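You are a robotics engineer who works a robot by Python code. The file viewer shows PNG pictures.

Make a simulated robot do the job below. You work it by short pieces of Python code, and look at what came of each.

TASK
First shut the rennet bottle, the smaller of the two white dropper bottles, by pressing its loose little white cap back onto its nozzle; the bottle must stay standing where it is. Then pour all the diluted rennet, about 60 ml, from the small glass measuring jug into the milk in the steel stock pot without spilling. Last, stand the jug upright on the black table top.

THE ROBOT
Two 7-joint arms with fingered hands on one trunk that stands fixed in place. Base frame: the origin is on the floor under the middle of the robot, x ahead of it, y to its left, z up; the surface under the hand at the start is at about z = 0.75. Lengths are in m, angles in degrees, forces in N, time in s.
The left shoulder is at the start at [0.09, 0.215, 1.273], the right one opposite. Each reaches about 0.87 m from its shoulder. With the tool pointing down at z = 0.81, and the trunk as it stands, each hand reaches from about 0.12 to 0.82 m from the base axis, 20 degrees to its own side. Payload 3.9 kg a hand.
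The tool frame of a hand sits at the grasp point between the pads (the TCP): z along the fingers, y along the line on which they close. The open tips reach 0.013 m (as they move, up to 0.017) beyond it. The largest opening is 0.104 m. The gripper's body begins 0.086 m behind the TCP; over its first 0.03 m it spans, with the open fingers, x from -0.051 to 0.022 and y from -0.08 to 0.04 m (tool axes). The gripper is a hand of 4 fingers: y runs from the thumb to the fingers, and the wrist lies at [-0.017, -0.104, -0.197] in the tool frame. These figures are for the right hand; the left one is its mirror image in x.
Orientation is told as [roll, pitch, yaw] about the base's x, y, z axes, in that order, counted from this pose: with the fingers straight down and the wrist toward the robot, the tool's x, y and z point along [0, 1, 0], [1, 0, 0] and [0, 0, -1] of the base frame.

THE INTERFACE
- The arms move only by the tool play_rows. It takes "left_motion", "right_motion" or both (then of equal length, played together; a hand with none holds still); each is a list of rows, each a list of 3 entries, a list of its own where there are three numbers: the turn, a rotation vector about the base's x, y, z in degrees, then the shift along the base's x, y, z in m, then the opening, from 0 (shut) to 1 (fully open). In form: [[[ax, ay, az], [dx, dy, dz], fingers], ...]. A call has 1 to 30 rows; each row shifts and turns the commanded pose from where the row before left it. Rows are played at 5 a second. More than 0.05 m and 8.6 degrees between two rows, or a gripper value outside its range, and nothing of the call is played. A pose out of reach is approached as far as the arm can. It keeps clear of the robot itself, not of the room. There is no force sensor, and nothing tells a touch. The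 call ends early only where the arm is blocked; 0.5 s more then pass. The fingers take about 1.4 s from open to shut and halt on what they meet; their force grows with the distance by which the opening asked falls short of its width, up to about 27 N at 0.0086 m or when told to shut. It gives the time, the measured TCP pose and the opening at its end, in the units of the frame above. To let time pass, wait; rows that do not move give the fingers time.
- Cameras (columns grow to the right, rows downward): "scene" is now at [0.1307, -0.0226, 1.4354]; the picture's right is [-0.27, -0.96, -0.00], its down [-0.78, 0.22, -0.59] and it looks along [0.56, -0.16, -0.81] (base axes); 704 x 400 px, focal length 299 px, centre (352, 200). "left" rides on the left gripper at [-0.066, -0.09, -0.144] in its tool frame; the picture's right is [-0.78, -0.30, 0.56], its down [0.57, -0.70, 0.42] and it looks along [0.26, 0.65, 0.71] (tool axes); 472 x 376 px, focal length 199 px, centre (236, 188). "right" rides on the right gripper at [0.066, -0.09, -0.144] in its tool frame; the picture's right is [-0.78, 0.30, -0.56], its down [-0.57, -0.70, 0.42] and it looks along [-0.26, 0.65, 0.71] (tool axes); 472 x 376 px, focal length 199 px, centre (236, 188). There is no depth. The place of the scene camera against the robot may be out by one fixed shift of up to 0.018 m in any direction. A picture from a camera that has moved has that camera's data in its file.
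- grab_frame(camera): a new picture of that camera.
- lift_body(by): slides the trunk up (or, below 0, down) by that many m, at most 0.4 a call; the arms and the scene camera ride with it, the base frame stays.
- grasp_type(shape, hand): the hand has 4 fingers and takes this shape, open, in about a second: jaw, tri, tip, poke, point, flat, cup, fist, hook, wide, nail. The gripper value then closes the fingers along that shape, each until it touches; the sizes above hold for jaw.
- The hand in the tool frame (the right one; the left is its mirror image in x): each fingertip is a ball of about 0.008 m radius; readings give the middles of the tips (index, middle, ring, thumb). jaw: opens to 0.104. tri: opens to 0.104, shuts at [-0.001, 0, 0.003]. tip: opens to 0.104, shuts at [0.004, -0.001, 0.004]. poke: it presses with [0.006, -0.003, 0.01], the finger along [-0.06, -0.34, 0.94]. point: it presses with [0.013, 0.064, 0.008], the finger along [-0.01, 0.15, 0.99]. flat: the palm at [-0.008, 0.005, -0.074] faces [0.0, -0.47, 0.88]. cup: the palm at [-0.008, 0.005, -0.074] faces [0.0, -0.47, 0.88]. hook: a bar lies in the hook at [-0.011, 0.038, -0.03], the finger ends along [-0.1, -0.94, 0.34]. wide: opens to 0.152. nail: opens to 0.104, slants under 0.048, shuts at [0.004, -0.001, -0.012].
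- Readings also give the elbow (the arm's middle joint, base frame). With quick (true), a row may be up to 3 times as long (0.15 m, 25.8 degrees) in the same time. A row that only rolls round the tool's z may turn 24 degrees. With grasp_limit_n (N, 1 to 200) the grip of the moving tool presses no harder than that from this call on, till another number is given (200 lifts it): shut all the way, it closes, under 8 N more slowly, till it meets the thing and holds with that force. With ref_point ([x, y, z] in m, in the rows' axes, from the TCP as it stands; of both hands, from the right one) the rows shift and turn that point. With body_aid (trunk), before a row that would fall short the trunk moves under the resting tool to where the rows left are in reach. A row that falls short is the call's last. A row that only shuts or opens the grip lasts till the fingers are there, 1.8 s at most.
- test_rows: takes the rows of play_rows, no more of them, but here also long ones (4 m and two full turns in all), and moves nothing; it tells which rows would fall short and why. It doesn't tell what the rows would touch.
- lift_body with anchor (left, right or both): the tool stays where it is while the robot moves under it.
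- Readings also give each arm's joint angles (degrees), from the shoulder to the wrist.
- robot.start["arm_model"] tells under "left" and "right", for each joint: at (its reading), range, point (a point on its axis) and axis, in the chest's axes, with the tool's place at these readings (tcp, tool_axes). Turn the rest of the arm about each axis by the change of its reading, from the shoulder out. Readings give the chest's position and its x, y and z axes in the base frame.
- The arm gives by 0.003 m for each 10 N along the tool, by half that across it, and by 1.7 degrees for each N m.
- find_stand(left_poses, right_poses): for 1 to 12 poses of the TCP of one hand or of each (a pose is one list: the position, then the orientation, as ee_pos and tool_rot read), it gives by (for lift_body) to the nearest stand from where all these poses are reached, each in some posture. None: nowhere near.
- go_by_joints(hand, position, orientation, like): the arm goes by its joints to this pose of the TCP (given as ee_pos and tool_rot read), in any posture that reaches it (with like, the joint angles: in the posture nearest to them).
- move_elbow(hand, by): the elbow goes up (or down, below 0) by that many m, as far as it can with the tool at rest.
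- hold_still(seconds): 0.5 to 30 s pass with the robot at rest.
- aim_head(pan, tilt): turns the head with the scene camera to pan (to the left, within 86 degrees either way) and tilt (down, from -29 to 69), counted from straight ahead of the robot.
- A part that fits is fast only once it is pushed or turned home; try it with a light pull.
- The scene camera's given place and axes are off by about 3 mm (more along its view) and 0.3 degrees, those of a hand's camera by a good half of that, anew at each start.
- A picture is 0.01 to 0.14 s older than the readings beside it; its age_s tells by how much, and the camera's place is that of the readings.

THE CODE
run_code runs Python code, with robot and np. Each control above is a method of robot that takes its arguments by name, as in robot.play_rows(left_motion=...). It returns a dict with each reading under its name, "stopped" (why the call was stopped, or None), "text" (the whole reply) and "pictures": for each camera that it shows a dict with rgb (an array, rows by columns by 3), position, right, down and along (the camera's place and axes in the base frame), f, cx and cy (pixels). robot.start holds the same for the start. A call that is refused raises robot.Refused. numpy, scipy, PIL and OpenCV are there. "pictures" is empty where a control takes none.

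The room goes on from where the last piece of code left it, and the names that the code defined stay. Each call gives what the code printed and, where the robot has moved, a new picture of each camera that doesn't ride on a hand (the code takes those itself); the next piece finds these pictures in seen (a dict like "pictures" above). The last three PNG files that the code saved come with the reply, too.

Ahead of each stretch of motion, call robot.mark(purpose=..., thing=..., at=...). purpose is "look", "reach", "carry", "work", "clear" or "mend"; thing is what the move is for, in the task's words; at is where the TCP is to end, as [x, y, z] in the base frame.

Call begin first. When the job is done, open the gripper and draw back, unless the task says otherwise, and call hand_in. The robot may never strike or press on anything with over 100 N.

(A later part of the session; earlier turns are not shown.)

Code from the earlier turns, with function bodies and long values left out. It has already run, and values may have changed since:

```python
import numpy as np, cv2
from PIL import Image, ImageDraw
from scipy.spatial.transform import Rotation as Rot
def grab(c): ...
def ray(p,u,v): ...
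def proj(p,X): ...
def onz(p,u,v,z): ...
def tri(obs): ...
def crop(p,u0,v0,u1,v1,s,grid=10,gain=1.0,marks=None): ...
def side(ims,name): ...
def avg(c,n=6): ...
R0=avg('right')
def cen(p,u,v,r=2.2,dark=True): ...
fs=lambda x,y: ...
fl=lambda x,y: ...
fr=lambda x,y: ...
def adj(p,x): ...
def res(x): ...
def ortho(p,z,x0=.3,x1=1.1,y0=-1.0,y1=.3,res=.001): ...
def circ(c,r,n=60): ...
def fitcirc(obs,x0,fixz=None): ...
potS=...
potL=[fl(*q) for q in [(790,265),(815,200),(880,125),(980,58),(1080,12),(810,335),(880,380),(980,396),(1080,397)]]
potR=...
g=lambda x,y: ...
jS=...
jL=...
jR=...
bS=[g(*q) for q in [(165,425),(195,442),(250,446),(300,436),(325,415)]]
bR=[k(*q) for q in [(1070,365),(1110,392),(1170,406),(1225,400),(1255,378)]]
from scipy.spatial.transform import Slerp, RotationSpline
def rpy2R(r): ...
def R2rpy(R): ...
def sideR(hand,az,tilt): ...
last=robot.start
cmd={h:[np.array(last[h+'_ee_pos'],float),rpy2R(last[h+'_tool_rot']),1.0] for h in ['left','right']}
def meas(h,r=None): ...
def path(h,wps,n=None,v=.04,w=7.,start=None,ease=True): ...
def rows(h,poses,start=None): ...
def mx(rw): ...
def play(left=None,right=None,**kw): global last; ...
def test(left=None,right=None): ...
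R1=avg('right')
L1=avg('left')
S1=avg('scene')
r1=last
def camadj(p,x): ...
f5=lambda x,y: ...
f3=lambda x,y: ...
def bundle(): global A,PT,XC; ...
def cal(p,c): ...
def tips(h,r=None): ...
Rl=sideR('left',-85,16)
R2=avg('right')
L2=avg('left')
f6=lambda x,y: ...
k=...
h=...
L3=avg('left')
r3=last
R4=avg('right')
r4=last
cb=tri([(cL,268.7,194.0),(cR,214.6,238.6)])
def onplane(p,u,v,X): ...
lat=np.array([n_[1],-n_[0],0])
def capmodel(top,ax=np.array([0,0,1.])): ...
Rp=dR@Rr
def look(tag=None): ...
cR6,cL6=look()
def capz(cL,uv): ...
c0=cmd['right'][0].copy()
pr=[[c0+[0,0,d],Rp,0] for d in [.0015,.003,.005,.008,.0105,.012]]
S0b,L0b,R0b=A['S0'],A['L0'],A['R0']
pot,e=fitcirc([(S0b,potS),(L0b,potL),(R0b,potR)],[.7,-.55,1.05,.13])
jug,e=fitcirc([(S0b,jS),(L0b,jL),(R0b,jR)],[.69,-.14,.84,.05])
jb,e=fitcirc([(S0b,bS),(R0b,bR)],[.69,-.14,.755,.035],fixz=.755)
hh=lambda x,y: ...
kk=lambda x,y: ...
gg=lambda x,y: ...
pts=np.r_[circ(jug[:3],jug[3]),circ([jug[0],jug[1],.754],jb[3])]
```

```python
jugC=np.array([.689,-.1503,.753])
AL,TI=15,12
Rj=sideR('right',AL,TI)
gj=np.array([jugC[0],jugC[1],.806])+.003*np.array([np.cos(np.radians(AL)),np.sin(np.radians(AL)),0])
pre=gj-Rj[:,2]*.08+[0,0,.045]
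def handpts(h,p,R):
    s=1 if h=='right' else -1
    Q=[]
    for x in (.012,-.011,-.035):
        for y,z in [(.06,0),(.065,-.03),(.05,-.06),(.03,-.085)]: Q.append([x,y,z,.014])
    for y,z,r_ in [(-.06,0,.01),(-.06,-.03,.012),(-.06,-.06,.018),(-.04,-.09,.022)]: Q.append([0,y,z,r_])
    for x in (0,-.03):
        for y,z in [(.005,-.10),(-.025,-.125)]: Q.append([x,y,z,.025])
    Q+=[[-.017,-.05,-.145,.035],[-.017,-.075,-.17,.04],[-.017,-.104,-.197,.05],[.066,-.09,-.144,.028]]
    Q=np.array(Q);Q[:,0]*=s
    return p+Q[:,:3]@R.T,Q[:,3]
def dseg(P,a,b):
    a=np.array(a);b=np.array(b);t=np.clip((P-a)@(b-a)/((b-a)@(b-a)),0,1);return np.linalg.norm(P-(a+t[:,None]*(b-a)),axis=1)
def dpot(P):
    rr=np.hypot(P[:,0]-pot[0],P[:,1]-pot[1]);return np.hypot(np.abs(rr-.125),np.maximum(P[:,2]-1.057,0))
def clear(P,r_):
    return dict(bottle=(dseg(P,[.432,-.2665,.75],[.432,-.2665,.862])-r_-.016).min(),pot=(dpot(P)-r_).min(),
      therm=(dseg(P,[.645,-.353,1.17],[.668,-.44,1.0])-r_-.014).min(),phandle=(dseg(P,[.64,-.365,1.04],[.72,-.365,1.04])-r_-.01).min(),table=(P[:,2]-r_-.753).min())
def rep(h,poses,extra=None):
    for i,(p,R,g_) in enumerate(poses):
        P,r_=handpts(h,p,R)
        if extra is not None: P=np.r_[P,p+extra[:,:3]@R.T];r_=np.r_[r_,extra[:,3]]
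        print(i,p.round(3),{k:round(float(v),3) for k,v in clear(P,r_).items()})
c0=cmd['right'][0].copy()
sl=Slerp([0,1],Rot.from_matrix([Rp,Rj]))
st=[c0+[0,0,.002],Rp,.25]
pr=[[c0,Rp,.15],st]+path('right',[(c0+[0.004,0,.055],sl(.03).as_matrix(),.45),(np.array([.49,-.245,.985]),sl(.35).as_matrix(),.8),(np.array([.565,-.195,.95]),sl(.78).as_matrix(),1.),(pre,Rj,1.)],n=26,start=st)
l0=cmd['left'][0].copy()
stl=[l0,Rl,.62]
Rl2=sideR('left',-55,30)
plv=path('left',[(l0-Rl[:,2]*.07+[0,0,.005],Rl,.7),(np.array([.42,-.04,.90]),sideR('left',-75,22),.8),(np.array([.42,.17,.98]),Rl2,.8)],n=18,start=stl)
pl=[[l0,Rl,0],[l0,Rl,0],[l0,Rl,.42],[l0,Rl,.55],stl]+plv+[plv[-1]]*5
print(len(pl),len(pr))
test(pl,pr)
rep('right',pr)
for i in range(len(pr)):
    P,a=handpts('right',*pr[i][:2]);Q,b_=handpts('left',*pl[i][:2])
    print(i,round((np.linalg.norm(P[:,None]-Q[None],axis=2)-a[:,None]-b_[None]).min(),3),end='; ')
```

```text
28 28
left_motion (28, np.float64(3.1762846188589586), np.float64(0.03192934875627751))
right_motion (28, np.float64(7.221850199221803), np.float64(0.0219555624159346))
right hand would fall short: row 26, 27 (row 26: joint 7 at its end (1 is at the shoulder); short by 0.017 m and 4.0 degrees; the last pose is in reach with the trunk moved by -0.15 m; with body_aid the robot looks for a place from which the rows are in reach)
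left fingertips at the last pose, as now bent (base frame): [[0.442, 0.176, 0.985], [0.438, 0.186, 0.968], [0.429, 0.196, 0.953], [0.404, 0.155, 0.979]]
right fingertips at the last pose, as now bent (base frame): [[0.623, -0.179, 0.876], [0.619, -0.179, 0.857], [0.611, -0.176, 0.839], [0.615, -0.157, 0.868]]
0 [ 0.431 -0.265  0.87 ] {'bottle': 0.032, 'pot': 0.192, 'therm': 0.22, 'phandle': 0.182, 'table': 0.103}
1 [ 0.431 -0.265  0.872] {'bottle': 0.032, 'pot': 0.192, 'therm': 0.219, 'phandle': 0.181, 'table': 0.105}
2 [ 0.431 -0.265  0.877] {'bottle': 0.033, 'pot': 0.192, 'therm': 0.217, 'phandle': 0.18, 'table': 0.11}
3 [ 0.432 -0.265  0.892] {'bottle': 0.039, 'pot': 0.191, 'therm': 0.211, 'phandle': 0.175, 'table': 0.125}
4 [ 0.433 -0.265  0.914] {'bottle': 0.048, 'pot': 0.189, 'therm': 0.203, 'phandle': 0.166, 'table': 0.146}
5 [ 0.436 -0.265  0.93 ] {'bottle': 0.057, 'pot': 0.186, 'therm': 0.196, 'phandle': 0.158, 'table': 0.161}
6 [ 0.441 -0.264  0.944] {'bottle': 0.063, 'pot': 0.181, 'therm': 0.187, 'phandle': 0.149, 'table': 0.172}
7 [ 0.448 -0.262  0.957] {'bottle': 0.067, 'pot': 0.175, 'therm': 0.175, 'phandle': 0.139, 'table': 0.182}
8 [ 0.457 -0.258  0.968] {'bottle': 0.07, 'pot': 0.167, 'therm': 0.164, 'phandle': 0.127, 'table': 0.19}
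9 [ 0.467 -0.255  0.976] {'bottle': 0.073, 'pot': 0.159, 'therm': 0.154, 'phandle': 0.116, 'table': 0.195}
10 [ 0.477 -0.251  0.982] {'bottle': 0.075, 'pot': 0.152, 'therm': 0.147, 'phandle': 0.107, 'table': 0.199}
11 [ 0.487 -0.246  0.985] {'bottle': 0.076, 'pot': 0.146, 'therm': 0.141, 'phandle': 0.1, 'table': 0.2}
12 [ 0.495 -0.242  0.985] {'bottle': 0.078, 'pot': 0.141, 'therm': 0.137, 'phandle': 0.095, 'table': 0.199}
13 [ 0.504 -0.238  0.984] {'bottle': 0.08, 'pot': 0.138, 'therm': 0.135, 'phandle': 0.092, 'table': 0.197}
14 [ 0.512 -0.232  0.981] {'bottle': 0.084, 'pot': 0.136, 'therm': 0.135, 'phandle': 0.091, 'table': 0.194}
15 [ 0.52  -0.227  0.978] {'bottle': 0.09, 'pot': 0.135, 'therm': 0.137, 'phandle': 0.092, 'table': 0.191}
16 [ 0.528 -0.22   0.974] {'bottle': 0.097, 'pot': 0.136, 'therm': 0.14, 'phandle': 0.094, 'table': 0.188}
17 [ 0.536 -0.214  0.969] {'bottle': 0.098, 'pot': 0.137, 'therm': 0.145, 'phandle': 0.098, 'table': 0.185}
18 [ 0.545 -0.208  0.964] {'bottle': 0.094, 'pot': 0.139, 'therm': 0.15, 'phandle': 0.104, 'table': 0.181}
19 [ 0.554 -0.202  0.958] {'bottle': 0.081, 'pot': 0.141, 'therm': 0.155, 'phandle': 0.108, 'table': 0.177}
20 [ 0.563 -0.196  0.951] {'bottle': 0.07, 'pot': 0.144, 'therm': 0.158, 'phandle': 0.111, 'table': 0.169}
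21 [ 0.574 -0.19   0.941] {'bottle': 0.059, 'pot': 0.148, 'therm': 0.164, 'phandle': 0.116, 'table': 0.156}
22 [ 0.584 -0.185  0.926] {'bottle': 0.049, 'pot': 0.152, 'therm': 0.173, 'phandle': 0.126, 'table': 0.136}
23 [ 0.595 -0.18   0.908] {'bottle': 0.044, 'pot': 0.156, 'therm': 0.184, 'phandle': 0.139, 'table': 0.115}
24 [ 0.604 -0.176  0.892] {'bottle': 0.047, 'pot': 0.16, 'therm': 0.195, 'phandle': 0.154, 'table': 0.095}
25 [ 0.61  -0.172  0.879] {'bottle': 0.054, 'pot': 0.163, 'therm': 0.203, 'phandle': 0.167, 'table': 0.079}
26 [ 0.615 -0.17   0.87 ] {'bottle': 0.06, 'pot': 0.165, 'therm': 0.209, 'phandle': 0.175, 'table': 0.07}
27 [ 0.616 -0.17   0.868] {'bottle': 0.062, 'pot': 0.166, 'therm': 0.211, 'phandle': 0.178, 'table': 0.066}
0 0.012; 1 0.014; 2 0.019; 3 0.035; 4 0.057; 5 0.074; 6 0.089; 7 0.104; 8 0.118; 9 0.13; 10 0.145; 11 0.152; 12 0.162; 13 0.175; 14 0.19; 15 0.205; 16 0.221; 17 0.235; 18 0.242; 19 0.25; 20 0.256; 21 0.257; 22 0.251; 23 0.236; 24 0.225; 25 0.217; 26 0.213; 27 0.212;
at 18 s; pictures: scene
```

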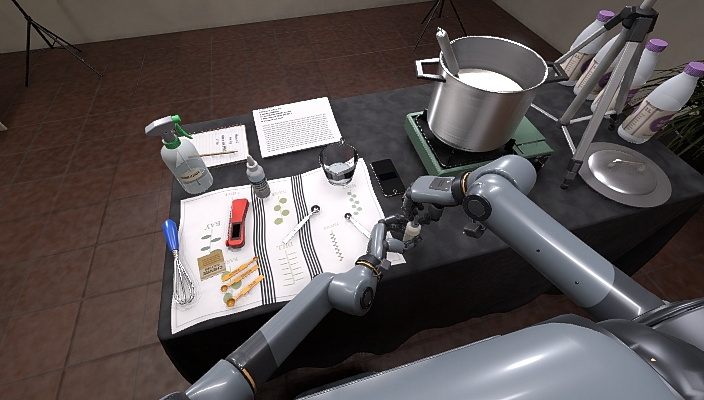

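```python
AM=robot.start['arm_model']
def fk(h,q,chest=np.array([0,0,1.246])):
    m=AM[h];R=np.eye(3);t=np.zeros(3);pts=[];axs=[]
    for i in range(7):
        a=np.array(m['axis'][i]);a=a/np.linalg.norm(a);p=np.array(m['point'][i])
        pts.append(R@p+t+chest);axs.append(R@a)
        Ri=Rot.from_rotvec(a*np.radians(q[i]-m['at'][i])).as_matrix()
        t=R@(p-Ri@p)+t;R=R@Ri
    return R@np.array(m['tcp'])+t+chest,R@np.array(m['tool_axes']).T,np.array(pts),np.array(axs)
p,R,pts,_=fk('right',last['right_joint angles']);print(p,R2rpy(R),pts[3],last['right_ee_pos'],last['right_elbow'])
rng=np.array(AM['right']['range'])
def ik(h,p,R,q0,dz=0,iters=60,lim=False,W=None):
    q=np.array(q0,float);ch=np.array([0,0,1.246+dz])
    for _ in range(iters):
        pp,RR,pts,ax=fk(h,q,ch)
        e=np.r_[p-pp,.25*Rot.from_matrix(R@RR.T).as_rotvec()]
        if np.linalg.norm(e)<2e-4:break
        J=np.r_[np.cross(ax,pp-pts).T,.25*ax.T]
        dq=np.degrees(J.T@np.linalg.solve(J@J.T+1e-5*np.eye(6),e));dq*=min(1,10/np.abs(dq).max())
        q+=dq
        if lim:q=np.clip(q,rng[:,0],rng[:,1])
    return q,np.linalg.norm(e),pts
def follow(poses,q,dz=0,every=3,show=True):
    for i,(p,R,_) in enumerate(poses):
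        d=dz[i] if hasattr(dz,'__len__') else dz
        q,e,pts=ik('right',p,R,q,d)
        if show and(i%every==0 or i==len(poses)-1):
            fb=min(dseg(np.array([[.432,-.2665,z]]),pts[3],pts[5])[0] for z in (.83,.85,.87))
            print(i,q.round(0),'e%.4f'%e,'elbow',pts[3].round(2),'fore-bottle %.3f'%fb)
    return q
q0=np.array(last['right_joint angles'])
for dz in [0,-.1,-.18]:
    print('dz',dz)
    q=follow(pr+path('right',[(gj,Rj,1)],n=4,start=pr[-1]),q0,np.linspace(0,dz,32),every=4)
```

```text
[ 0.43   -0.2653  0.8694] [-0.103  -3.3773 40.1669] [ 0.0092 -0.4312  1.0522] [0.4293, -0.2644, 0.8691] [0.0077, -0.4295, 1.0559]
dz 0
0 [-19.  47.  -5. 130.  54. -58. -16.] e0.0000 elbow [ 0.01 -0.43  1.05] fore-bottle 0.223
4 [-19.  48.  -0. 134.  57. -61. -12.] e0.0000 elbow [ 0.01 -0.44  1.06] fore-bottle 0.260
8 [-19.  42.   6. 137.  56. -59.   1.] e0.0000 elbow [ 0.   -0.42  1.04] fore-bottle 0.289
12 [-20.  25.   2. 136.  39. -50.  18.] e0.0000 elbow [-0.   -0.34  0.99] fore-bottle 0.260
16 [-20.   1.  -4. 131.  17. -38.  29.] e0.0000 elbow [-0.   -0.22  0.96] fore-bottle 0.205
20 [-20. -28.  -4. 119.   1. -21.  34.] e0.0000 elbow [ 0.02 -0.09  0.99] fore-bottle 0.158
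24 [ -6. -47.  14.  98.   0.   1.  35.] e0.0001 elbow [ 0.08 -0.02  1.04] fore-bottle 0.142
28 [  9. -46.  29.  85.   7.  10.  32.] e0.0000 elbow [ 0.12 -0.02  1.04] fore-bottle 0.152
31 [ 26. -33.  39.  59.  17.  22.  28.] e0.0000 elbow [ 0.19 -0.07  1.03] fore-bottle 0.171
dz -0.1
0 [-19.  47.  -5. 130.  54. -58. -16.] e0.0000 elbow [ 0.01 -0.43  1.05] fore-bottle 0.223
4 [-19.  49.   1. 136.  58. -63. -11.] e0.0000 elbow [ 0.01 -0.44  1.05] fore-bottle 0.260
8 [-18.  43.   9. 139.  58. -62.   3.] e0.0000 elbow [ 0.01 -0.42  1.02] fore-bottle 0.289
12 [-17.  28.   4. 140.  39. -54.  23.] e0.0000 elbow [ 0.01 -0.36  0.96] fore-bottle 0.260
16 [-17.   5.  -4. 136.  13. -45.  37.] e0.0000 elbow [ 0.01 -0.24  0.91] fore-bottle 0.205
20 [-18. -25.  -9. 126. -11. -30.  46.] e0.0000 elbow [ 0.03 -0.09  0.92] fore-bottle 0.158
24 [ -8. -54.   9. 107. -23.  -5.  50.] e0.0001 elbow [0.08 0.01 0.99] fore-bottle 0.142
28 [ 17. -59.  37.  97. -19.   3.  46.] e0.0000 elbow [0.12 0.02 1.  ] fore-bottle 0.152
31 [ 40. -50.  60.  80.  -9.  10.  36.] e0.0000 elbow [ 0.18 -0.    0.99] fore-bottle 0.173
dz -0.18
0 [-19.  47.  -5. 130.  54. -58. -16.] e0.0000 elbow [ 0.01 -0.43  1.05] fore-bottle 0.223
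4 [-18.  49.   2. 137.  59. -64. -10.] e0.0000 elbow [ 0.01 -0.44  1.04] fore-bottle 0.260
8 [-17.  44.  11. 141.  60. -64.   5.] e0.0000 elbow [ 0.02 -0.43  1.  ] fore-bottle 0.289
12 [-15.  31.   6. 142.  41. -57.  27.] e0.0000 elbow [ 0.02 -0.37  0.93] fore-bottle 0.260
16 [-13.  10.  -4. 140.  12. -51.  45.] e0.0000 elbow [ 0.03 -0.27  0.87] fore-bottle 0.205
20 [-14. -19. -12. 130. -19. -38.  58.] e0.0000 elbow [ 0.04 -0.12  0.86] fore-bottle 0.158
24 [-12. -55.  -0. 111. -44. -11.  69.] e0.0001 elbow [0.08 0.01 0.94] fore-bottle 0.142
28 [ 30. -67.  48. 104. -47.   0.  66.] e0.0000 elbow [0.12 0.04 0.97] fore-bottle 0.152
31 [ 66. -58.  86.  89. -33.   6.  49.] e0.0000 elbow [0.18 0.03 0.96] fore-bottle 0.173
at 18 s; pictures: none, as the robot has not moved
```

```python
def ikfix(p,R,q0,j2,dz=0,iters=80):
    q=np.array(q0,float);ch=np.array([0,0,1.246+dz]);fr=[0,2,3,4,5,6];q[1]=j2
    for _ in range(iters):
        pp,RR,pts,ax=fk('right',q,ch)
        e=np.r_[p-pp,.25*Rot.from_matrix(R@RR.T).as_rotvec()]
        if np.linalg.norm(e)<2e-4:break
        J=np.r_[np.cross(ax,pp-pts).T,.25*ax.T][:,fr]
        dq=np.degrees(J.T@np.linalg.solve(J@J.T+1e-5*np.eye(6),e));dq*=min(1,12/np.abs(dq).max())
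        q[fr]+=dq
    return q,np.linalg.norm(e),pts
wr=lambda a:(a+180)%360-180
def fam(p,R,dz,j2s=(0,10,20,35,50)):
    for j2 in j2s:
        q,e,pts=ikfix(p,R,[20,j2,-15,70,-60,-30,120],j2,dz)
        if e>.001: print('  j2',j2,'none');continue
        if q[5]>0: q[4]+=180;q[6]+=180;q[5]*=-1
        q[4:]=wr(q[4:]);alt=wr(q[4:]*[1,-1,1]+[180,0,180])
        fb=min(dseg(np.array([[.432,-.2665,z]]),pts[3],pts[5])[0] for z in (.83,.85,.87))
        print('  ',q.round(0),'alt',alt.round(0),'elbow',pts[3].round(2),'fb %.3f'%fb)
for al,ti in [(15,12),(25,12),(20,25)]:
  for dz in [0,-.1,-.2]:
    print('al',al,'ti',ti,'dz',dz);fam(gj,sideR('right',al,ti),dz,(5,20,35))
print('setdown')
for al in (-5,15):
  for dz in [0,-.1,-.2]:
    print(al,dz);fam(np.array([.455,-.50,.805]),sideR('right',al,12),dz,(10,20,35))
print('pot')
for dz in [0,-.1,-.2]:
    print(dz);fam(np.array([.66,-.59,1.14]),sideR('right',10,12),dz,(20,35,50))
```

```text
al 15 ti 12 dz 0
   [  20.    5.  -28.   43.  -91.  -47. -153.] alt [89. 47. 27.] elbow [ 0.2  -0.23  0.98] fb 0.135
   [  34.   20.  -74.   47.  -47.  -64. -146.] alt [133.  64.  34.] elbow [ 0.25 -0.28  1.02] fb 0.112
  j2 35 none
al 15 ti 12 dz -0.1
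   [  13.    5.  -24.   69.  -78.  -46. -180.] alt [102.  46.   0.] elbow [ 0.16 -0.23  0.87] fb 0.137
   [  21.   20.  -45.   71.  -59.  -59. -173.] alt [121.  59.   7.] elbow [ 0.2  -0.29  0.89] fb 0.111
   [  40.   35.  -78.   75.  -33.  -74. -158.] alt [147.  74.  22.] elbow [ 0.27 -0.34  0.97] fb 0.078
al 15 ti 12 dz -0.2
   [ 13.   5. -24.  86. -64. -52. 158.] alt [116.  52. -22.] elbow [ 0.17 -0.23  0.77] fb 0.138
   [ 20.  20. -38.  87. -51. -63. 167.] alt [129.  63. -13.] elbow [ 0.2  -0.3   0.79] fb 0.112
   [ 32.  35. -56.  90. -37. -74. 180.] alt [143.  74.  -0.] elbow [ 0.24 -0.35  0.85] fb 0.081
al 25 ti 12 dz 0
   [  15.    5.  -15.   49. -113.  -31. -145.] alt [67. 31. 35.] elbow [ 0.17 -0.24  0.97] fb 0.110
   [  24.   20.  -51.   49.  -74.  -46. -147.] alt [106.  46.  33.] elbow [ 0.21 -0.29  1.  ] fb 0.092
  j2 35 none
al 25 ti 12 dz -0.1
   [  9.   5. -17.  72. -83. -30. 178.] alt [97. 30. -2.] elbow [ 0.14 -0.24  0.87] fb 0.112
   [  15.   20.  -36.   73.  -66.  -42. -176.] alt [114.  42.   4.] elbow [ 0.17 -0.3   0.88] fb 0.095
   [  28.   35.  -61.   76.  -49.  -56. -164.] alt [131.  56.  16.] elbow [ 0.23 -0.35  0.94] fb 0.071
al 25 ti 12 dz -0.2
   [ 10.   5. -19.  90. -57. -38. 149.] alt [123.  38. -31.] elbow [ 0.15 -0.24  0.77] fb 0.113
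   [ 15.  20. -31.  91. -50. -48. 161.] alt [130.  48. -19.] elbow [ 0.17 -0.3   0.78] fb 0.095
   [ 23.  35. -47.  92. -41. -57. 174.] alt [139.  57.  -6.] elbow [ 0.21 -0.36  0.83] fb 0.073
al 20 ti 25 dz 0
   [ 15.   5. -24.  56. -74. -39. 176.] alt [106.  39.  -4.] elbow [ 0.18 -0.23  0.97] fb 0.129
   [  24.   20.  -52.   59.  -50.  -52. -175.] alt [130.  52.   5.] elbow [ 0.21 -0.29  1.  ] fb 0.111
  j2 35 none
al 20 ti 25 dz -0.1
   [ 12.   5. -23.  78. -57. -47. 150.] alt [123.  47. -30.] elbow [ 0.16 -0.23  0.87] fb 0.125
   [ 19.  20. -40.  80. -44. -57. 161.] alt [136.  57. -19.] elbow [ 0.19 -0.3   0.89] fb 0.103
   [ 32.  35. -62.  83. -29. -66. 176.] alt [151.  66.  -4.] elbow [ 0.24 -0.35  0.94] fb 0.080
al 20 ti 25 dz -0.2
   [ 15.   5. -23.  92. -45. -57. 133.] alt [135.  57. -47.] elbow [ 0.17 -0.23  0.77] fb 0.124
   [ 20.  20. -34.  94. -35. -65. 145.] alt [145.  65. -35.] elbow [ 0.2 -0.3  0.8] fb 0.100
   [ 30.  35. -49.  97. -25. -72. 159.] alt [155.  72. -21.] elbow [ 0.24 -0.36  0.84] fb 0.074
setdown
-5 0
   [ -23.   10.   15.   80. -118.  -24. -136.] alt [62. 24. 44.] elbow [-0.02 -0.28  0.98] fb 0.198
   [ -24.   20.    3.   79. -101.  -33. -142.] alt [79. 33. 38.] elbow [-0.03 -0.32  0.99] fb 0.198
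   [ -23.   35.  -13.   79.  -82.  -46. -142.] alt [98. 46. 38.] elbow [-0.02 -0.38  1.02] fb 0.198
-5 -0.1
   [ -29.   10.   12.  100.  -83.  -24. -173.] alt [97. 24.  7.] elbow [-0.05 -0.27  0.88] fb 0.198
   [ -30.   20.    5.  100.  -77.  -32. -169.] alt [103.  32.  11.] elbow [-0.06 -0.32  0.9 ] fb 0.198
   [ -31.   35.   -5.  100.  -69.  -44. -163.] alt [111.  44.  17.] elbow [-0.06 -0.38  0.93] fb 0.198
-5 -0.2
   [-29.  10.  11. 119. -51. -32. 152.] alt [129.  32. -28.] elbow [-0.05 -0.27  0.79] fb 0.198
   [-32.  20.   8. 118. -52. -37. 162.] alt [128.  37. -18.] elbow [-0.07 -0.32  0.81] fb 0.198
   [-35.  35.   3. 118. -51. -46. 175.] alt [129.  46.  -5.] elbow [-0.07 -0.38  0.84] fb 0.198
15 0
   [-24.  10.  25.  96. 115.  -8. -14.] alt [-65.   8. 166.] elbow [-0.03 -0.28  0.98] fb 0.266
   [-26.  20.  21.  88. 168. -11. -58.] alt [-12.  11. 122.] elbow [-0.04 -0.33  1.  ] fb 0.266
   [ -26.   35.    4.   77. -135.  -23.  -99.] alt [45. 23. 81.] elbow [-0.03 -0.39  1.03] fb 0.266
15 -0.1
  j2 10 none
  j2 20 none
   [ -35.   35.   13.   96. -117.  -11. -116.] alt [63. 11. 64.] elbow [-0.08 -0.38  0.95] fb 0.266
15 -0.2
   [-30.  10.  20. 124.   8. -19.  95.] alt [-172.   19.  -85.] elbow [-0.06 -0.28  0.79] fb 0.266
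   [-34.  20.  16. 119. -18. -13. 129.] alt [162.  13. -51.] elbow [-0.08 -0.32  0.81] fb 0.266
   [ -40.   35.   14.  112.  -57.  -13. -177.] alt [123.  13.   3.] elbow [-0.1  -0.38  0.86] fb 0.266
pot
0
   [ 21.  20.  31.  94.   5. -41.  84.] alt [-175.   41.  -96.] elbow [ 0.21 -0.33  1.01] fb 0.265
   [ 12.  35.  18.  93.   3. -37. 109.] alt [-177.   37.  -71.] elbow [ 0.16 -0.39  1.03] fb 0.318
   [  5.  50.   8.  91.  -1. -33. 133.] alt [179.  33. -47.] elbow [ 0.12 -0.45  1.07] fb 0.358
-0.1
   [ 35.  20.  38.  96.   4. -56.  76.] alt [-176.   56. -104.] elbow [ 0.27 -0.32  0.95] fb 0.189
   [ 23.  35.  25.  96.   9. -52.  96.] alt [-171.   52.  -84.] elbow [ 0.21 -0.39  0.95] fb 0.260
   [ 14.  50.  15.  96.  12. -47. 115.] alt [-168.   47.  -65.] elbow [ 0.16 -0.44  0.98] fb 0.318
-0.2
   [ 55.  20.  45.  92.  -4. -67.  66.] alt [ 176.   67. -114.] elbow [ 0.34 -0.3   0.92] fb 0.116
   [ 40.  35.  30.  93.   8. -65.  86.] alt [-172.   65.  -94.] elbow [ 0.28 -0.38  0.9 ] fb 0.192
   [ 30.  50.  20.  94.  17. -60. 103.] alt [-163.   60.  -77.] elbow [ 0.22 -0.44  0.91] fb 0.266
at 18 s; pictures: none, as the robot has not moved
```

```python
def toolview(cam,h,r_,x0,res=.00025,over=None):
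    p,R=meas(h,r_)
    ys=np.arange(-.13,.11,res);zs=np.arange(-.2,.04,res)
    Y,Z=np.meshgrid(ys,zs);Pp=p+np.stack([np.full_like(Y,x0),Y,Z],-1).reshape(-1,3)@R.T
    uv=proj(cam,Pp).reshape(Y.shape+(2,))-.5
    a=cv2.remap(cam['rgb'],uv[...,0].astype('f'),uv[...,1].astype('f'),cv2.INTER_CUBIC)
    im=Image.fromarray((255*(a/255.)**(1/1.6)).astype(np.uint8));d=ImageDraw.Draw(im)
    for y in np.arange(-.12,.11,.02): d.line([((y+.13)/res,0),((y+.13)/res,im.height)],fill=(0,130,130));d.text(((y+.13)/res,2),'%.2f'%y,fill=(255,255,0))
    for z in np.arange(-.18,.04,.02): d.line([(0,(z+.2)/res),(im.width,(z+.2)/res)],fill=(0,130,130));d.text((2,(z+.2)/res),'%.2f'%z,fill=(255,255,0))
    if over is not None:
        for q in over:
            x,y=(q[1]+.13)/res,(q[2]+.2)/res;d.ellipse([x-2,y-2,x+2,y+2],outline=(255,0,0))
    return im
def jugpts(al,ti,zg=.806,deep=.003):
    R=sideR('right',al,ti);p=np.array([jugC[0],jugC[1],zg])+deep*np.array([np.cos(np.radians(al)),np.sin(np.radians(al)),0])
    P=np.r_[circ([jugC[0],jugC[1],.838],.0545),[[.6287,-.1276,.84],[.7733,-.1822,.82],[.742,-.171,.83]]]
    return (P-p)@R
o=jugpts(18,20);print(o[-3:])
toolview(cal(L3,'left'),'right',r3,.008,over=o).save('a.png')
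toolview(cal(S1,'scene'),'left',r1,-.005,over=o).save('b.png')
toolview(cal(R4,'right'),'left',r4,-.005,over=o).save('c.png')
```

```text
[[ 0.0137 -0.0402 -0.0617]
 [ 0.0362  0.0564  0.0585]
 [ 0.0366  0.0361  0.0303]]
at 18 s; pictures: a.png, b.png, c.png
```

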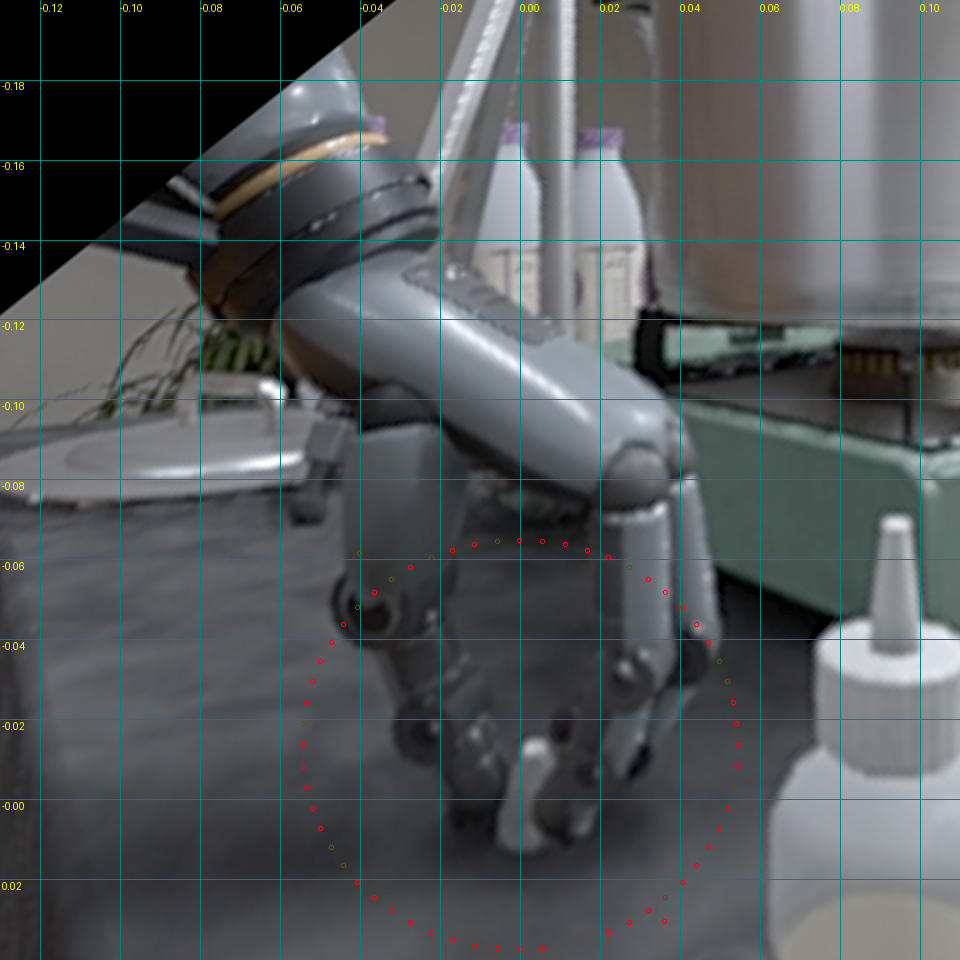

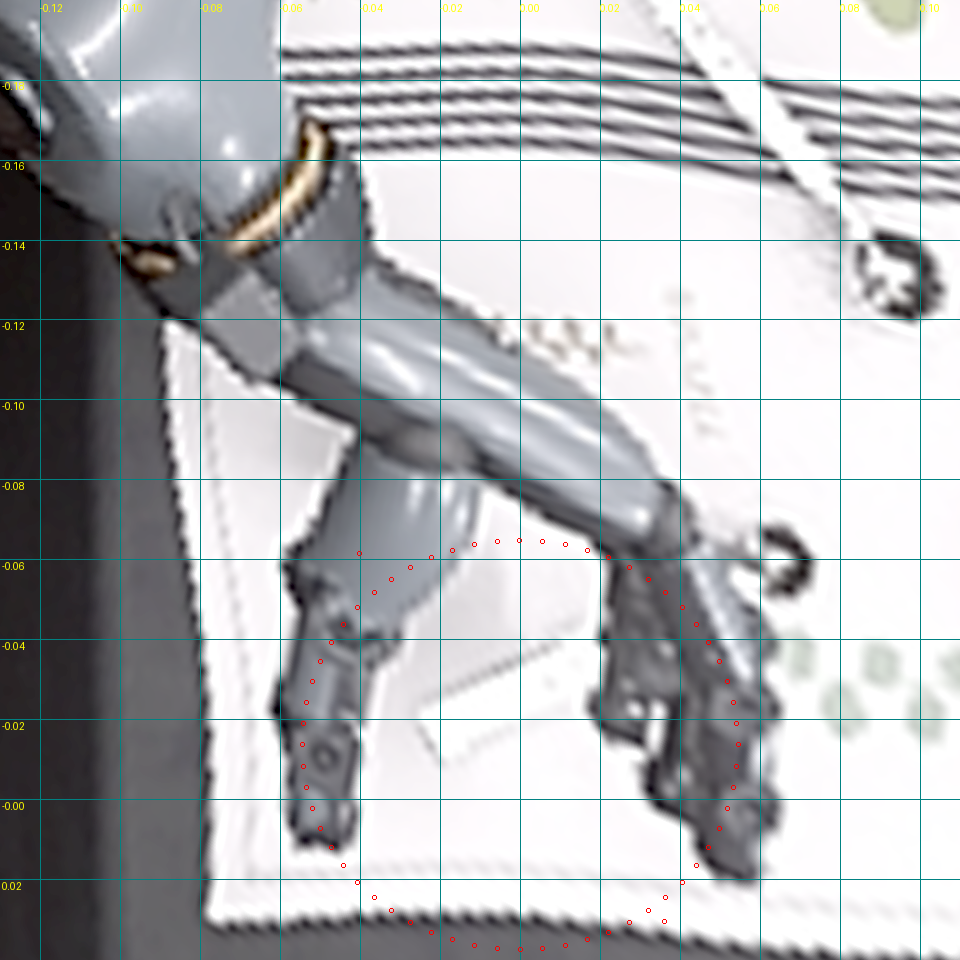

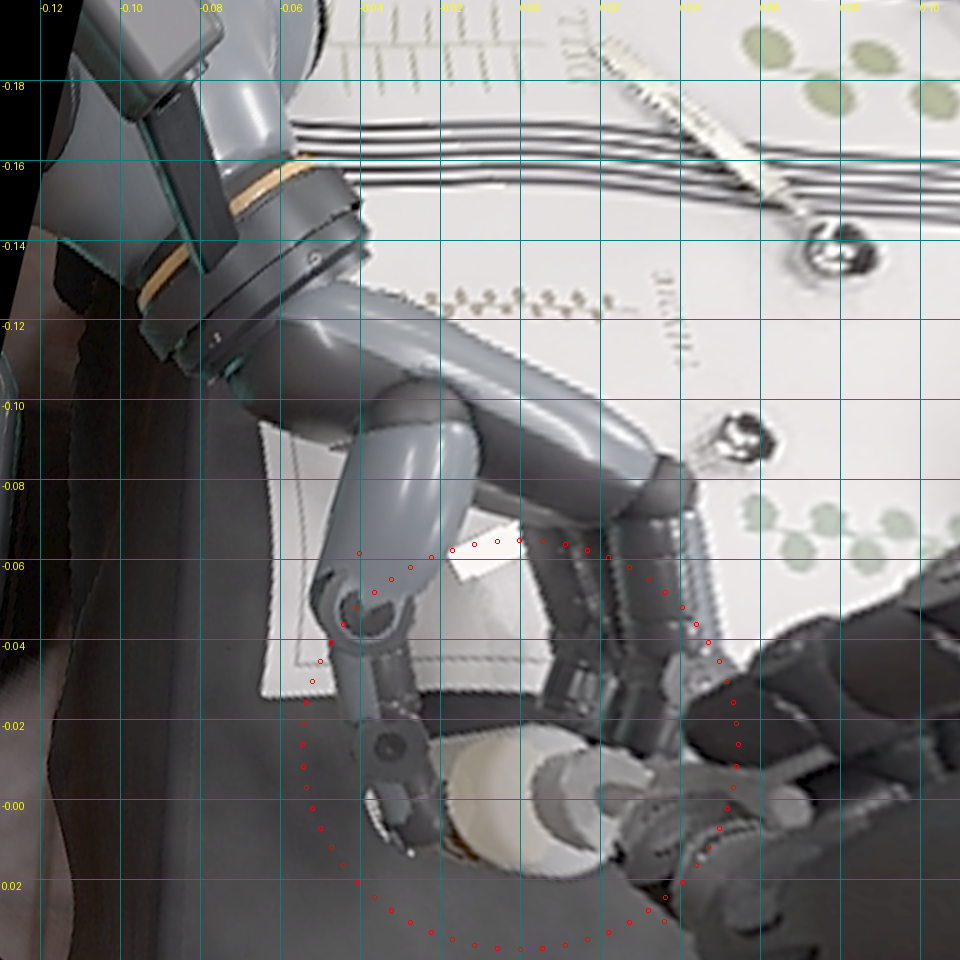

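```python
for al,ti in [(-5,14),(2,14)]:
  print(jugpts(al,ti,.804,-.004)[-3:])
  for dz in [0,-.1,-.15,-.2,-.25]:
    print('al',al,'ti',ti,'dz',dz);fam(np.array([.685,-.15,.804]),sideR('right',al,ti),dz,(-10,0,10,20))
print('setdown')
for al in (-25,-10):
  for dz in [-.15,-.2]:
    print(al,dz);fam(np.array([.455,-.50,.803]),sideR('right',al,14),dz,(10,20,35))
```

```text
[[ 0.0209 -0.0174 -0.065 ]
 [ 0.0375  0.0244  0.0842]
 [ 0.0394  0.016   0.0506]]
al -5 ti 14 dz 0
   [  30.  -10.  -10.   24.  -97.  -65. -153.] alt [83. 65. 27.] elbow [ 0.23 -0.15  1.01] fb 0.195
   [  35.    0.  -55.   27.  -51.  -74. -152.] alt [129.  74.  28.] elbow [ 0.25 -0.18  1.02] fb 0.181
  j2 10 none
  j2 20 none
al -5 ti 14 dz -0.1
   [  19.  -10.  -14.   56.  -88.  -64. -178.] alt [92. 64.  2.] elbow [ 0.19 -0.16  0.89] fb 0.194
   [  23.    0.  -31.   57.  -70.  -73. -177.] alt [110.  73.   3.] elbow [ 0.21 -0.2   0.89] fb 0.172
   [  29.   10.  -48.   59.  -51.  -82. -172.] alt [129.  82.   8.] elbow [ 0.24 -0.24  0.9 ] fb 0.145
   [  40.   20.  -71.   64.  -27.  -91. -163.] alt [153.  91.  17.] elbow [ 0.28 -0.27  0.94] fb 0.115
al -5 ti 14 dz -0.15
   [ 18. -10. -16.  66. -84. -66. 172.] alt [96. 66. -8.] elbow [ 0.18 -0.16  0.83] fb 0.194
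   [ 22.   0. -29.  67. -69. -75. 174.] alt [111.  75.  -6.] elbow [ 0.2  -0.2   0.84] fb 0.172
   [ 27.  10. -43.  68. -53. -83. 179.] alt [127.  83.  -1.] elbow [ 0.23 -0.24  0.85] fb 0.146
   [  36.   20.  -60.   71.  -35.  -92. -174.] alt [145.  92.   6.] elbow [ 0.27 -0.28  0.88] fb 0.114
al -5 ti 14 dz -0.2
   [ 19. -10. -17.  73. -80. -68. 163.] alt [100.  68. -17.] elbow [ 0.19 -0.16  0.79] fb 0.195
   [ 23.   0. -28.  74. -67. -77. 166.] alt [113.  77. -14.] elbow [ 0.21 -0.2   0.79] fb 0.172
   [ 28.  10. -40.  76. -54. -85. 171.] alt [126.  85.  -9.] elbow [ 0.23 -0.24  0.8 ] fb 0.145
   [ 35.  20. -54.  78. -38. -94. 178.] alt [142.  94.  -2.] elbow [ 0.26 -0.28  0.83] fb 0.114
al -5 ti 14 dz -0.25
   [ 21. -10. -17.  79. -76. -71. 156.] alt [104.  71. -24.] elbow [ 0.2  -0.16  0.74] fb 0.197
   [ 25.   0. -27.  80. -65. -80. 159.] alt [115.  80. -21.] elbow [ 0.22 -0.2   0.74] fb 0.175
   [ 29.  10. -37.  82. -52. -88. 163.] alt [128.  88. -17.] elbow [ 0.24 -0.24  0.76] fb 0.147
   [ 36.  20. -49.  84. -39. -96. 170.] alt [141.  96. -10.] elbow [ 0.27 -0.28  0.79] fb 0.114
[[ 0.0215 -0.0248 -0.0625]
 [ 0.0366  0.0348  0.0807]
 [ 0.0388  0.0225  0.0483]]
al 2 ti 14 dz 0
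   [  22.  -10.   -4.   35. -108.  -54. -156.] alt [72. 54. 24.] elbow [ 0.2  -0.16  0.99] fb 0.183
   [  26.    0.  -34.   35.  -77.  -63. -157.] alt [103.  63.  23.] elbow [ 0.22 -0.19  1.  ] fb 0.168
   [  34.   10.  -67.   39.  -42.  -73. -152.] alt [138.  73.  28.] elbow [ 0.25 -0.23  1.01] fb 0.151
  j2 20 none
al 2 ti 14 dz -0.1
   [ 14. -10. -12.  62. -92. -54. 179.] alt [88. 54. -1.] elbow [ 0.17 -0.16  0.88] fb 0.185
   [ 17.   0. -26.  63. -76. -63. 180.] alt [104.  63.  -0.] elbow [ 0.18 -0.2   0.88] fb 0.167
   [  23.   10.  -41.   65.  -60.  -72. -177.] alt [120.  72.   3.] elbow [ 0.21 -0.24  0.89] fb 0.146
   [  31.   20.  -59.   67.  -42.  -81. -170.] alt [138.  81.  10.] elbow [ 0.24 -0.28  0.92] fb 0.118
al 2 ti 14 dz -0.15
   [ 14. -10. -14.  71. -85. -56. 168.] alt [ 95.  56. -12.] elbow [ 0.16 -0.16  0.83] fb 0.186
   [ 17.   0. -25.  72. -72. -64. 170.] alt [108.  64. -10.] elbow [ 0.18 -0.2   0.83] fb 0.168
   [ 21.  10. -38.  74. -59. -73. 174.] alt [121.  73.  -6.] elbow [ 0.2  -0.25  0.84] fb 0.146
   [  29.   20.  -52.   76.  -45.  -82. -179.] alt [135.  82.   1.] elbow [ 0.24 -0.29  0.86] fb 0.120
al 2 ti 14 dz -0.2
   [ 15. -10. -15.  79. -79. -59. 159.] alt [101.  59. -21.] elbow [ 0.17 -0.16  0.78] fb 0.186
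   [ 18.   0. -25.  80. -68. -67. 162.] alt [112.  67. -18.] elbow [ 0.18 -0.2   0.78] fb 0.168
   [ 22.  10. -35.  81. -57. -75. 166.] alt [123.  75. -14.] elbow [ 0.21 -0.25  0.79] fb 0.145
   [ 29.  20. -47.  83. -45. -83. 172.] alt [135.  83.  -8.] elbow [ 0.24 -0.29  0.81] fb 0.119
al 2 ti 14 dz -0.25
   [ 17. -10. -16.  85. -74. -62. 151.] alt [106.  62. -29.] elbow [ 0.18 -0.16  0.73] fb 0.187
   [ 20.   0. -25.  86. -64. -71. 154.] alt [116.  71. -26.] elbow [ 0.2  -0.2   0.73] fb 0.170
   [ 24.  10. -34.  87. -54. -79. 159.] alt [126.  79. -21.] elbow [ 0.22 -0.25  0.74] fb 0.147
   [ 30.  20. -44.  89. -43. -86. 165.] alt [137.  86. -15.] elbow [ 0.24 -0.29  0.77] fb 0.120
setdown
-25 -0.15
   [-22.  10.   2. 107. -67. -57. 168.] alt [113.  57. -12.] elbow [-0.02 -0.27  0.82] fb 0.123
   [-22.  20.  -3. 108. -62. -65. 172.] alt [118.  65.  -8.] elbow [-0.02 -0.32  0.84] fb 0.123
   [ -22.   35.  -12.  109.  -53.  -75. -180.] alt [127.  75.   0.] elbow [-0.01 -0.38  0.87] fb 0.123
-25 -0.2
   [-21.  10.   3. 115. -62. -60. 158.] alt [118.  60. -22.] elbow [-0.01 -0.27  0.77] fb 0.123
   [-22.  20.  -1. 116. -57. -67. 163.] alt [123.  67. -17.] elbow [-0.02 -0.32  0.78] fb 0.123
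   [-22.  35.  -8. 117. -49. -77. 172.] alt [131.  77.  -8.] elbow [-0.02 -0.38  0.82] fb 0.123
-10 -0.15
   [-28.  10.   8. 110. -63. -36. 165.] alt [117.  36. -15.] elbow [-0.05 -0.27  0.83] fb 0.179
   [-30.  20.   3. 110. -61. -42. 171.] alt [119.  42.  -9.] elbow [-0.06 -0.32  0.85] fb 0.179
   [ -31.   35.   -4.  111.  -56.  -52. -179.] alt [124.  52.   1.] elbow [-0.06 -0.38  0.88] fb 0.179
-10 -0.2
   [-27.  10.   9. 119. -53. -40. 151.] alt [127.  40. -29.] elbow [-0.05 -0.27  0.78] fb 0.179
   [-30.  20.   5. 119. -52. -46. 160.] alt [128.  46. -20.] elbow [-0.06 -0.32  0.8 ] fb 0.179
   [-32.  35.  -0. 119. -49. -54. 171.] alt [131.  54.  -9.] elbow [-0.06 -0.38  0.84] fb 0.179
at 18 s; pictures: none, as the robot has not moved
```

```python
def famB(p,R,dz,j2s):
    out=[]
    for j2 in j2s:
        q,e,pts=ikfix(p,R,[20,j2,-5,80,120,50,0],j2,dz)
        if e>.001: out.append('none');continue
        if q[5]<0: q[4]+=180;q[6]+=180;q[5]*=-1
        q[4]=q[4]%360;q[6]=(q[6]+270)%360-270
        out.append('%d:(%d %d %d) ez%.2f'%(j2,*q[4:],pts[3][2]))
    return ' | '.join(out)
TI=14;ZG=.804
def pourpose(alp,rel,tilt,lip):
    R0_=sideR('right',alp,TI);ps=np.radians(alp+rel);e=np.array([np.cos(ps),np.sin(ps),0])
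    ax=np.cross([0,0,1.],e);T=Rot.from_rotvec(np.radians(tilt)*ax).as_matrix()
    lip0=e*.0545+np.array([0,0,.838-ZG])+.004*np.array([np.cos(np.radians(alp)),np.sin(np.radians(alp)),0])
    return np.array(lip)-T@lip0,T@R0_
for dz in [-.05,.05,.15]:
  for alp in [-20,-5]:
    for rel in [55,70]:
      print('dz',dz,'alp',alp,'rel',rel)
      for t in [0,55,105]:
        p,R=pourpose(alp,rel,t,[.67,-.56,{0:1.17,55:1.11,105:1.09}[t]]);print('    ',t,famB(p,R,dz,(15,35,55,75)))
```

```text
dz -0.05 alp -20 rel 55
     0 15:(152 60 -82) ez0.96 | 35:(161 69 -63) ez0.99 | 55:(172 74 -46) ez1.05 | 75:(184 76 -28) ez1.13
     55 15:(136 59 -128) ez0.97 | 35:(146 72 -113) ez0.99 | 55:(159 81 -97) ez1.06 | 75:(175 85 -80) ez1.14
     105 15:(121 54 -166) ez0.99 | 35:(134 69 -153) ez1.01 | 55:(149 80 -140) ez1.08 | 75:(169 87 -121) ez1.18
dz -0.05 alp -20 rel 70
     0 15:(152 58 -83) ez0.96 | 35:(160 67 -64) ez0.99 | 55:(171 72 -46) ez1.05 | 75:(184 74 -29) ez1.13
     55 15:(137 41 -120) ez0.95 | 35:(142 55 -101) ez0.98 | 55:(150 67 -85) ez1.05 | 75:(162 75 -69) ez1.13
     105 15:(138 24 -166) ez0.95 | 35:(135 41 -143) ez0.98 | 55:(140 54 -126) ez1.05 | 75:(149 66 -110) ez1.13
dz -0.05 alp -5 rel 55
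     0 15:(178 51 -107) ez0.96 | 35:(183 54 -81) ez0.98 | 55:(188 55 -59) ez1.04 | 75:(194 53 -38) ez1.13
     55 15:(163 48 -149) ez0.97 | 35:(166 56 -125) ez0.99 | 55:(173 61 -105) ez1.05 | 75:(181 63 -86) ez1.13
     105 15:(148 42 -184) ez0.97 | 35:(152 53 -163) ez1.00 | 55:(159 62 -145) ez1.06 | 75:(169 69 -127) ez1.15
dz -0.05 alp -5 rel 70
     0 15:(178 50 -109) ez0.97 | 35:(182 52 -82) ez0.99 | 55:(188 53 -60) ez1.05 | 75:(194 52 -39) ez1.13
     55 15:(177 26 -155) ez0.96 | 35:(165 35 -117) ez0.98 | 55:(162 44 -90) ez1.04 | 75:(165 52 -69) ez1.13
     105 15:(228 8 -249) ez0.95 | 35:(164 19 -161) ez0.98 | 55:(148 33 -125) ez1.04 | 75:(147 45 -103) ez1.13
dz 0.05 alp -20 rel 55
     0 15:(149 52 -67) ez1.04 | 35:(156 62 -49) ez1.07 | 55:(165 69 -31) ez1.14 | 75:(177 73 -13) ez1.23
     55 15:(131 55 -112) ez1.04 | 35:(142 68 -98) ez1.08 | 55:(155 78 -83) ez1.14 | 75:(171 84 -65) ez1.24
     105 15:(115 53 -149) ez1.06 | 35:(129 69 -139) ez1.10 | 55:(146 81 -125) ez1.17 | 75:(176 89 -100) ez1.30
dz 0.05 alp -20 rel 70
     0 15:(148 50 -69) ez1.04 | 35:(155 60 -49) ez1.07 | 55:(165 67 -32) ez1.14 | 75:(178 71 -13) ez1.23
     55 15:(123 38 -98) ez1.04 | 35:(131 54 -83) ez1.07 | 55:(142 67 -69) ez1.14 | 75:(157 77 -53) ez1.23
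     105 15:(109 25 -132) ez1.04 | 35:(117 43 -120) ez1.07 | 55:(128 59 -108) ez1.14 | 75:(143 74 -93) ez1.24
dz 0.05 alp -5 rel 55
     0 15:(179 38 -97) ez1.04 | 35:(177 43 -68) ez1.07 | 55:(178 47 -43) ez1.14 | 75:(181 49 -20) ez1.22
     55 15:(158 38 -134) ez1.04 | 35:(159 48 -109) ez1.07 | 55:(164 56 -89) ez1.14 | 75:(172 62 -69) ez1.22
     105 15:(138 36 -165) ez1.05 | 35:(141 50 -145) ez1.08 | 55:(150 61 -128) ez1.15 | 75:(162 70 -110) ez1.24
dz 0.05 alp -5 rel 70
     0 15:(179 37 -100) ez1.04 | 35:(177 41 -69) ez1.07 | 55:(178 45 -44) ez1.14 | 75:(181 48 -21) ez1.22
     55 15:(164 16 -134) ez1.04 | 35:(145 31 -92) ez1.07 | 55:(146 44 -69) ez1.14 | 75:(152 55 -50) ez1.22
     105 none | 35:(124 21 -119) ez1.07 | 55:(125 38 -100) ez1.13 | 75:(133 54 -84) ez1.22
dz 0.15 alp -20 rel 55
     0 15:(139 44 -51) ez1.13 | 35:(147 56 -33) ez1.17 | 55:(158 65 -15) ez1.23 | 75:(174 71 5) ez1.33
     55 15:(123 51 -94) ez1.13 | 35:(135 65 -81) ez1.17 | 55:(151 76 -67) ez1.24 | 75:(175 83 -44) ez1.35
     105 15:(105 53 -131) ez1.15 | 35:(124 69 -122) ez1.19 | 55:(146 82 -108) ez1.27 | none
dz 0.15 alp -20 rel 70
     0 15:(139 41 -52) ez1.13 | 35:(147 54 -33) ez1.17 | 55:(158 63 -15) ez1.24 | 75:(175 69 6) ez1.33
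     55 15:(105 38 -73) ez1.13 | 35:(120 55 -64) ez1.17 | 55:(136 70 -52) ez1.24 | none
     105 15:(81 32 -100) ez1.13 | 35:(102 49 -99) ez1.17 | 55:(121 67 -90) ez1.24 | none
dz 0.15 alp -5 rel 55
     0 15:(175 24 -87) ez1.13 | 35:(164 33 -50) ez1.17 | 55:(163 42 -23) ez1.23 | 75:(168 49 0) ez1.32
     55 15:(145 29 -115) ez1.13 | 35:(145 43 -90) ez1.17 | 55:(152 54 -70) ez1.23 | 75:(163 63 -50) ez1.32
     105 15:(120 33 -141) ez1.14 | 35:(129 49 -126) ez1.17 | 55:(141 63 -111) ez1.24 | none
dz 0.15 alp -5 rel 70
     0 15:(176 23 -91) ez1.13 | 35:(164 32 -52) ez1.17 | 55:(163 40 -24) ez1.23 | 75:(168 47 1) ez1.32
     55 15:(121 13 -87) ez1.13 | 35:(121 32 -63) ez1.17 | 55:(131 48 -47) ez1.23 | 75:(146 63 -28) ez1.33
     105 15:(59 15 -72) ez1.13 | 35:(92 31 -84) ez1.16 | 55:(109 48 -79) ez1.23 | 75:(133 71 -63) ez1.34
at 18 s; pictures: none, as the robot has not moved
```

```python
AL=-3;TI=14;ZG=.804
Rj=sideR('right',AL,TI);uA=np.array([np.cos(np.radians(AL)),np.sin(np.radians(AL)),0])
gj=np.array([jugC[0],jugC[1],ZG])-.004*uA
pre=gj-Rj[:,2]*.085+[0,0,.03]
print(pre,R2rpy(Rj));fam(pre,Rj,0,(0,10,20,30))
c0=cmd['right'][0].copy()
st=[c0+[0,0,.001],Rp,.25]
Rup=rpy2R([0,-18,40])
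prm=path('right',[(c0+[0.002,0,.05],rpy2R([0,-5,40]),.5),(np.array([.455,-.262,.975]),Rup,1.)],n=14,start=st)
pr=[[c0,Rp,.15],st]+prm
l0=cmd['left'][0].copy();stl=[l0,Rl,.6]
plv=path('left',[(l0-Rl[:,2]*.07+[0,0,.005],Rl,.7),(np.array([.42,-.04,.885]),sideR('left',-72,24),.8),(np.array([.40,.24,.97]),sideR('left',-45,40),.8)],n=17,start=stl,v=.045)
pl=[[l0,Rl,0],[l0,Rl,0],[l0,Rl,.45],stl]+plv
prm=path('right',[(c0+[0.002,0,.05],rpy2R([0,-5,40]),.5),(np.array([.455,-.262,.975]),Rup,1.)],n=len(pl)-2,start=st)
pr=[[c0,Rp,.15],st]+prm
test(pl,pr)
qa,e,_=ikfix(*pr[-1][:2],last['right_joint angles'],48);print(qa.round(0),e)
qb,e,_=ikfix(pre,Rj,[15,12,-30,70,115,65,0],12);print(qb.round(0),e)
jp=[list(fk('right',qa+(qb-qa)*s)[:2])+[1] for s in np.linspace(0,1,13)]
rep('right',jp)
Q,b_=handpts('left',*pl[-1][:2])
print([round((np.linalg.norm(handpts('right',*q[:2])[0][:,None]-Q[None],axis=2)).min(),2) for q in jp])
```

```text
[ 0.6026 -0.1458  0.8546] [ 76.   0. -93.]
   [   7.    0.  -32.   67.  -80.  -71. -173.] alt [100.  71.   7.] elbow [ 0.13 -0.21  0.96] fb 0.214
   [  14.   10.  -47.   68.  -64.  -81. -170.] alt [116.  81.  10.] elbow [ 0.16 -0.25  0.97] fb 0.197
   [  25.   20.  -67.   71.  -43.  -92. -163.] alt [137.  92.  17.] elbow [ 0.21 -0.29  1.  ] fb 0.176
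  j2 30 none
left_motion (21, np.float64(4.570399489103769), np.float64(0.038321769244125455))
right_motion (21, np.float64(1.7575820919661191), np.float64(0.008053360106191702))
every row is in reach
left fingertips at the last pose, as now bent (base frame): [[0.422, 0.249, 0.974], [0.414, 0.26, 0.959], [0.401, 0.27, 0.946], [0.386, 0.223, 0.968]]
right fingertips at the last pose, as now bent (base frame): [[0.458, -0.249, 0.976], [0.469, -0.264, 0.975], [0.477, -0.282, 0.977], [0.445, -0.27, 0.969]]
[-21.  48.   9. 137.  68. -54. -19.] 2.1526950085251997e-06
[ 13.  12. -39.  89. 119.  83. -11.] 0.0001726333887503597
0 [ 0.455 -0.262  0.975] {'bottle': 0.076, 'pot': 0.18, 'therm': 0.172, 'phandle': 0.141, 'table': 0.193}
1 [ 0.488 -0.232  0.984] {'bottle': 0.067, 'pot': 0.171, 'therm': 0.156, 'phandle': 0.131, 'table': 0.191}
2 [ 0.52  -0.21   0.996] {'bottle': 0.087, 'pot': 0.162, 'therm': 0.141, 'phandle': 0.119, 'table': 0.195}
3 [ 0.549 -0.197  1.008] {'bottle': 0.113, 'pot': 0.154, 'therm': 0.127, 'phandle': 0.106, 'table': 0.202}
4 [ 0.576 -0.19   1.016] {'bottle': 0.097, 'pot': 0.148, 'therm': 0.117, 'phandle': 0.092, 'table': 0.208}
5 [ 0.6   -0.188  1.017] {'bottle': 0.063, 'pot': 0.139, 'therm': 0.114, 'phandle': 0.079, 'table': 0.182}
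6 [ 0.62  -0.188  1.01 ] {'bottle': 0.036, 'pot': 0.133, 'therm': 0.117, 'phandle': 0.074, 'table': 0.159}
7 [ 0.635 -0.189  0.995] {'bottle': 0.024, 'pot': 0.13, 'therm': 0.126, 'phandle': 0.082, 'table': 0.139}
8 [ 0.643 -0.187  0.973] {'bottle': 0.033, 'pot': 0.131, 'therm': 0.138, 'phandle': 0.095, 'table': 0.122}
9 [ 0.645 -0.182  0.945] {'bottle': 0.059, 'pot': 0.14, 'therm': 0.156, 'phandle': 0.11, 'table': 0.108}
10 [ 0.639 -0.173  0.914] {'bottle': 0.081, 'pot': 0.156, 'therm': 0.183, 'phandle': 0.139, 'table': 0.097}
11 [ 0.625 -0.161  0.883] {'bottle': 0.088, 'pot': 0.179, 'therm': 0.215, 'phandle': 0.175, 'table': 0.084}
12 [ 0.603 -0.146  0.855] {'bottle': 0.093, 'pot': 0.2, 'therm': 0.249, 'phandle': 0.213, 'table': 0.054}
[np.float64(0.44), np.float64(0.43), np.float64(0.44), np.float64(0.43), np.float64(0.42), np.float64(0.42), np.float64(0.4), np.float64(0.38), np.float64(0.37), np.float64(0.35), np.float64(0.32), np.float64(0.29), np.float64(0.25)]
at 18 s; pictures: scene
```

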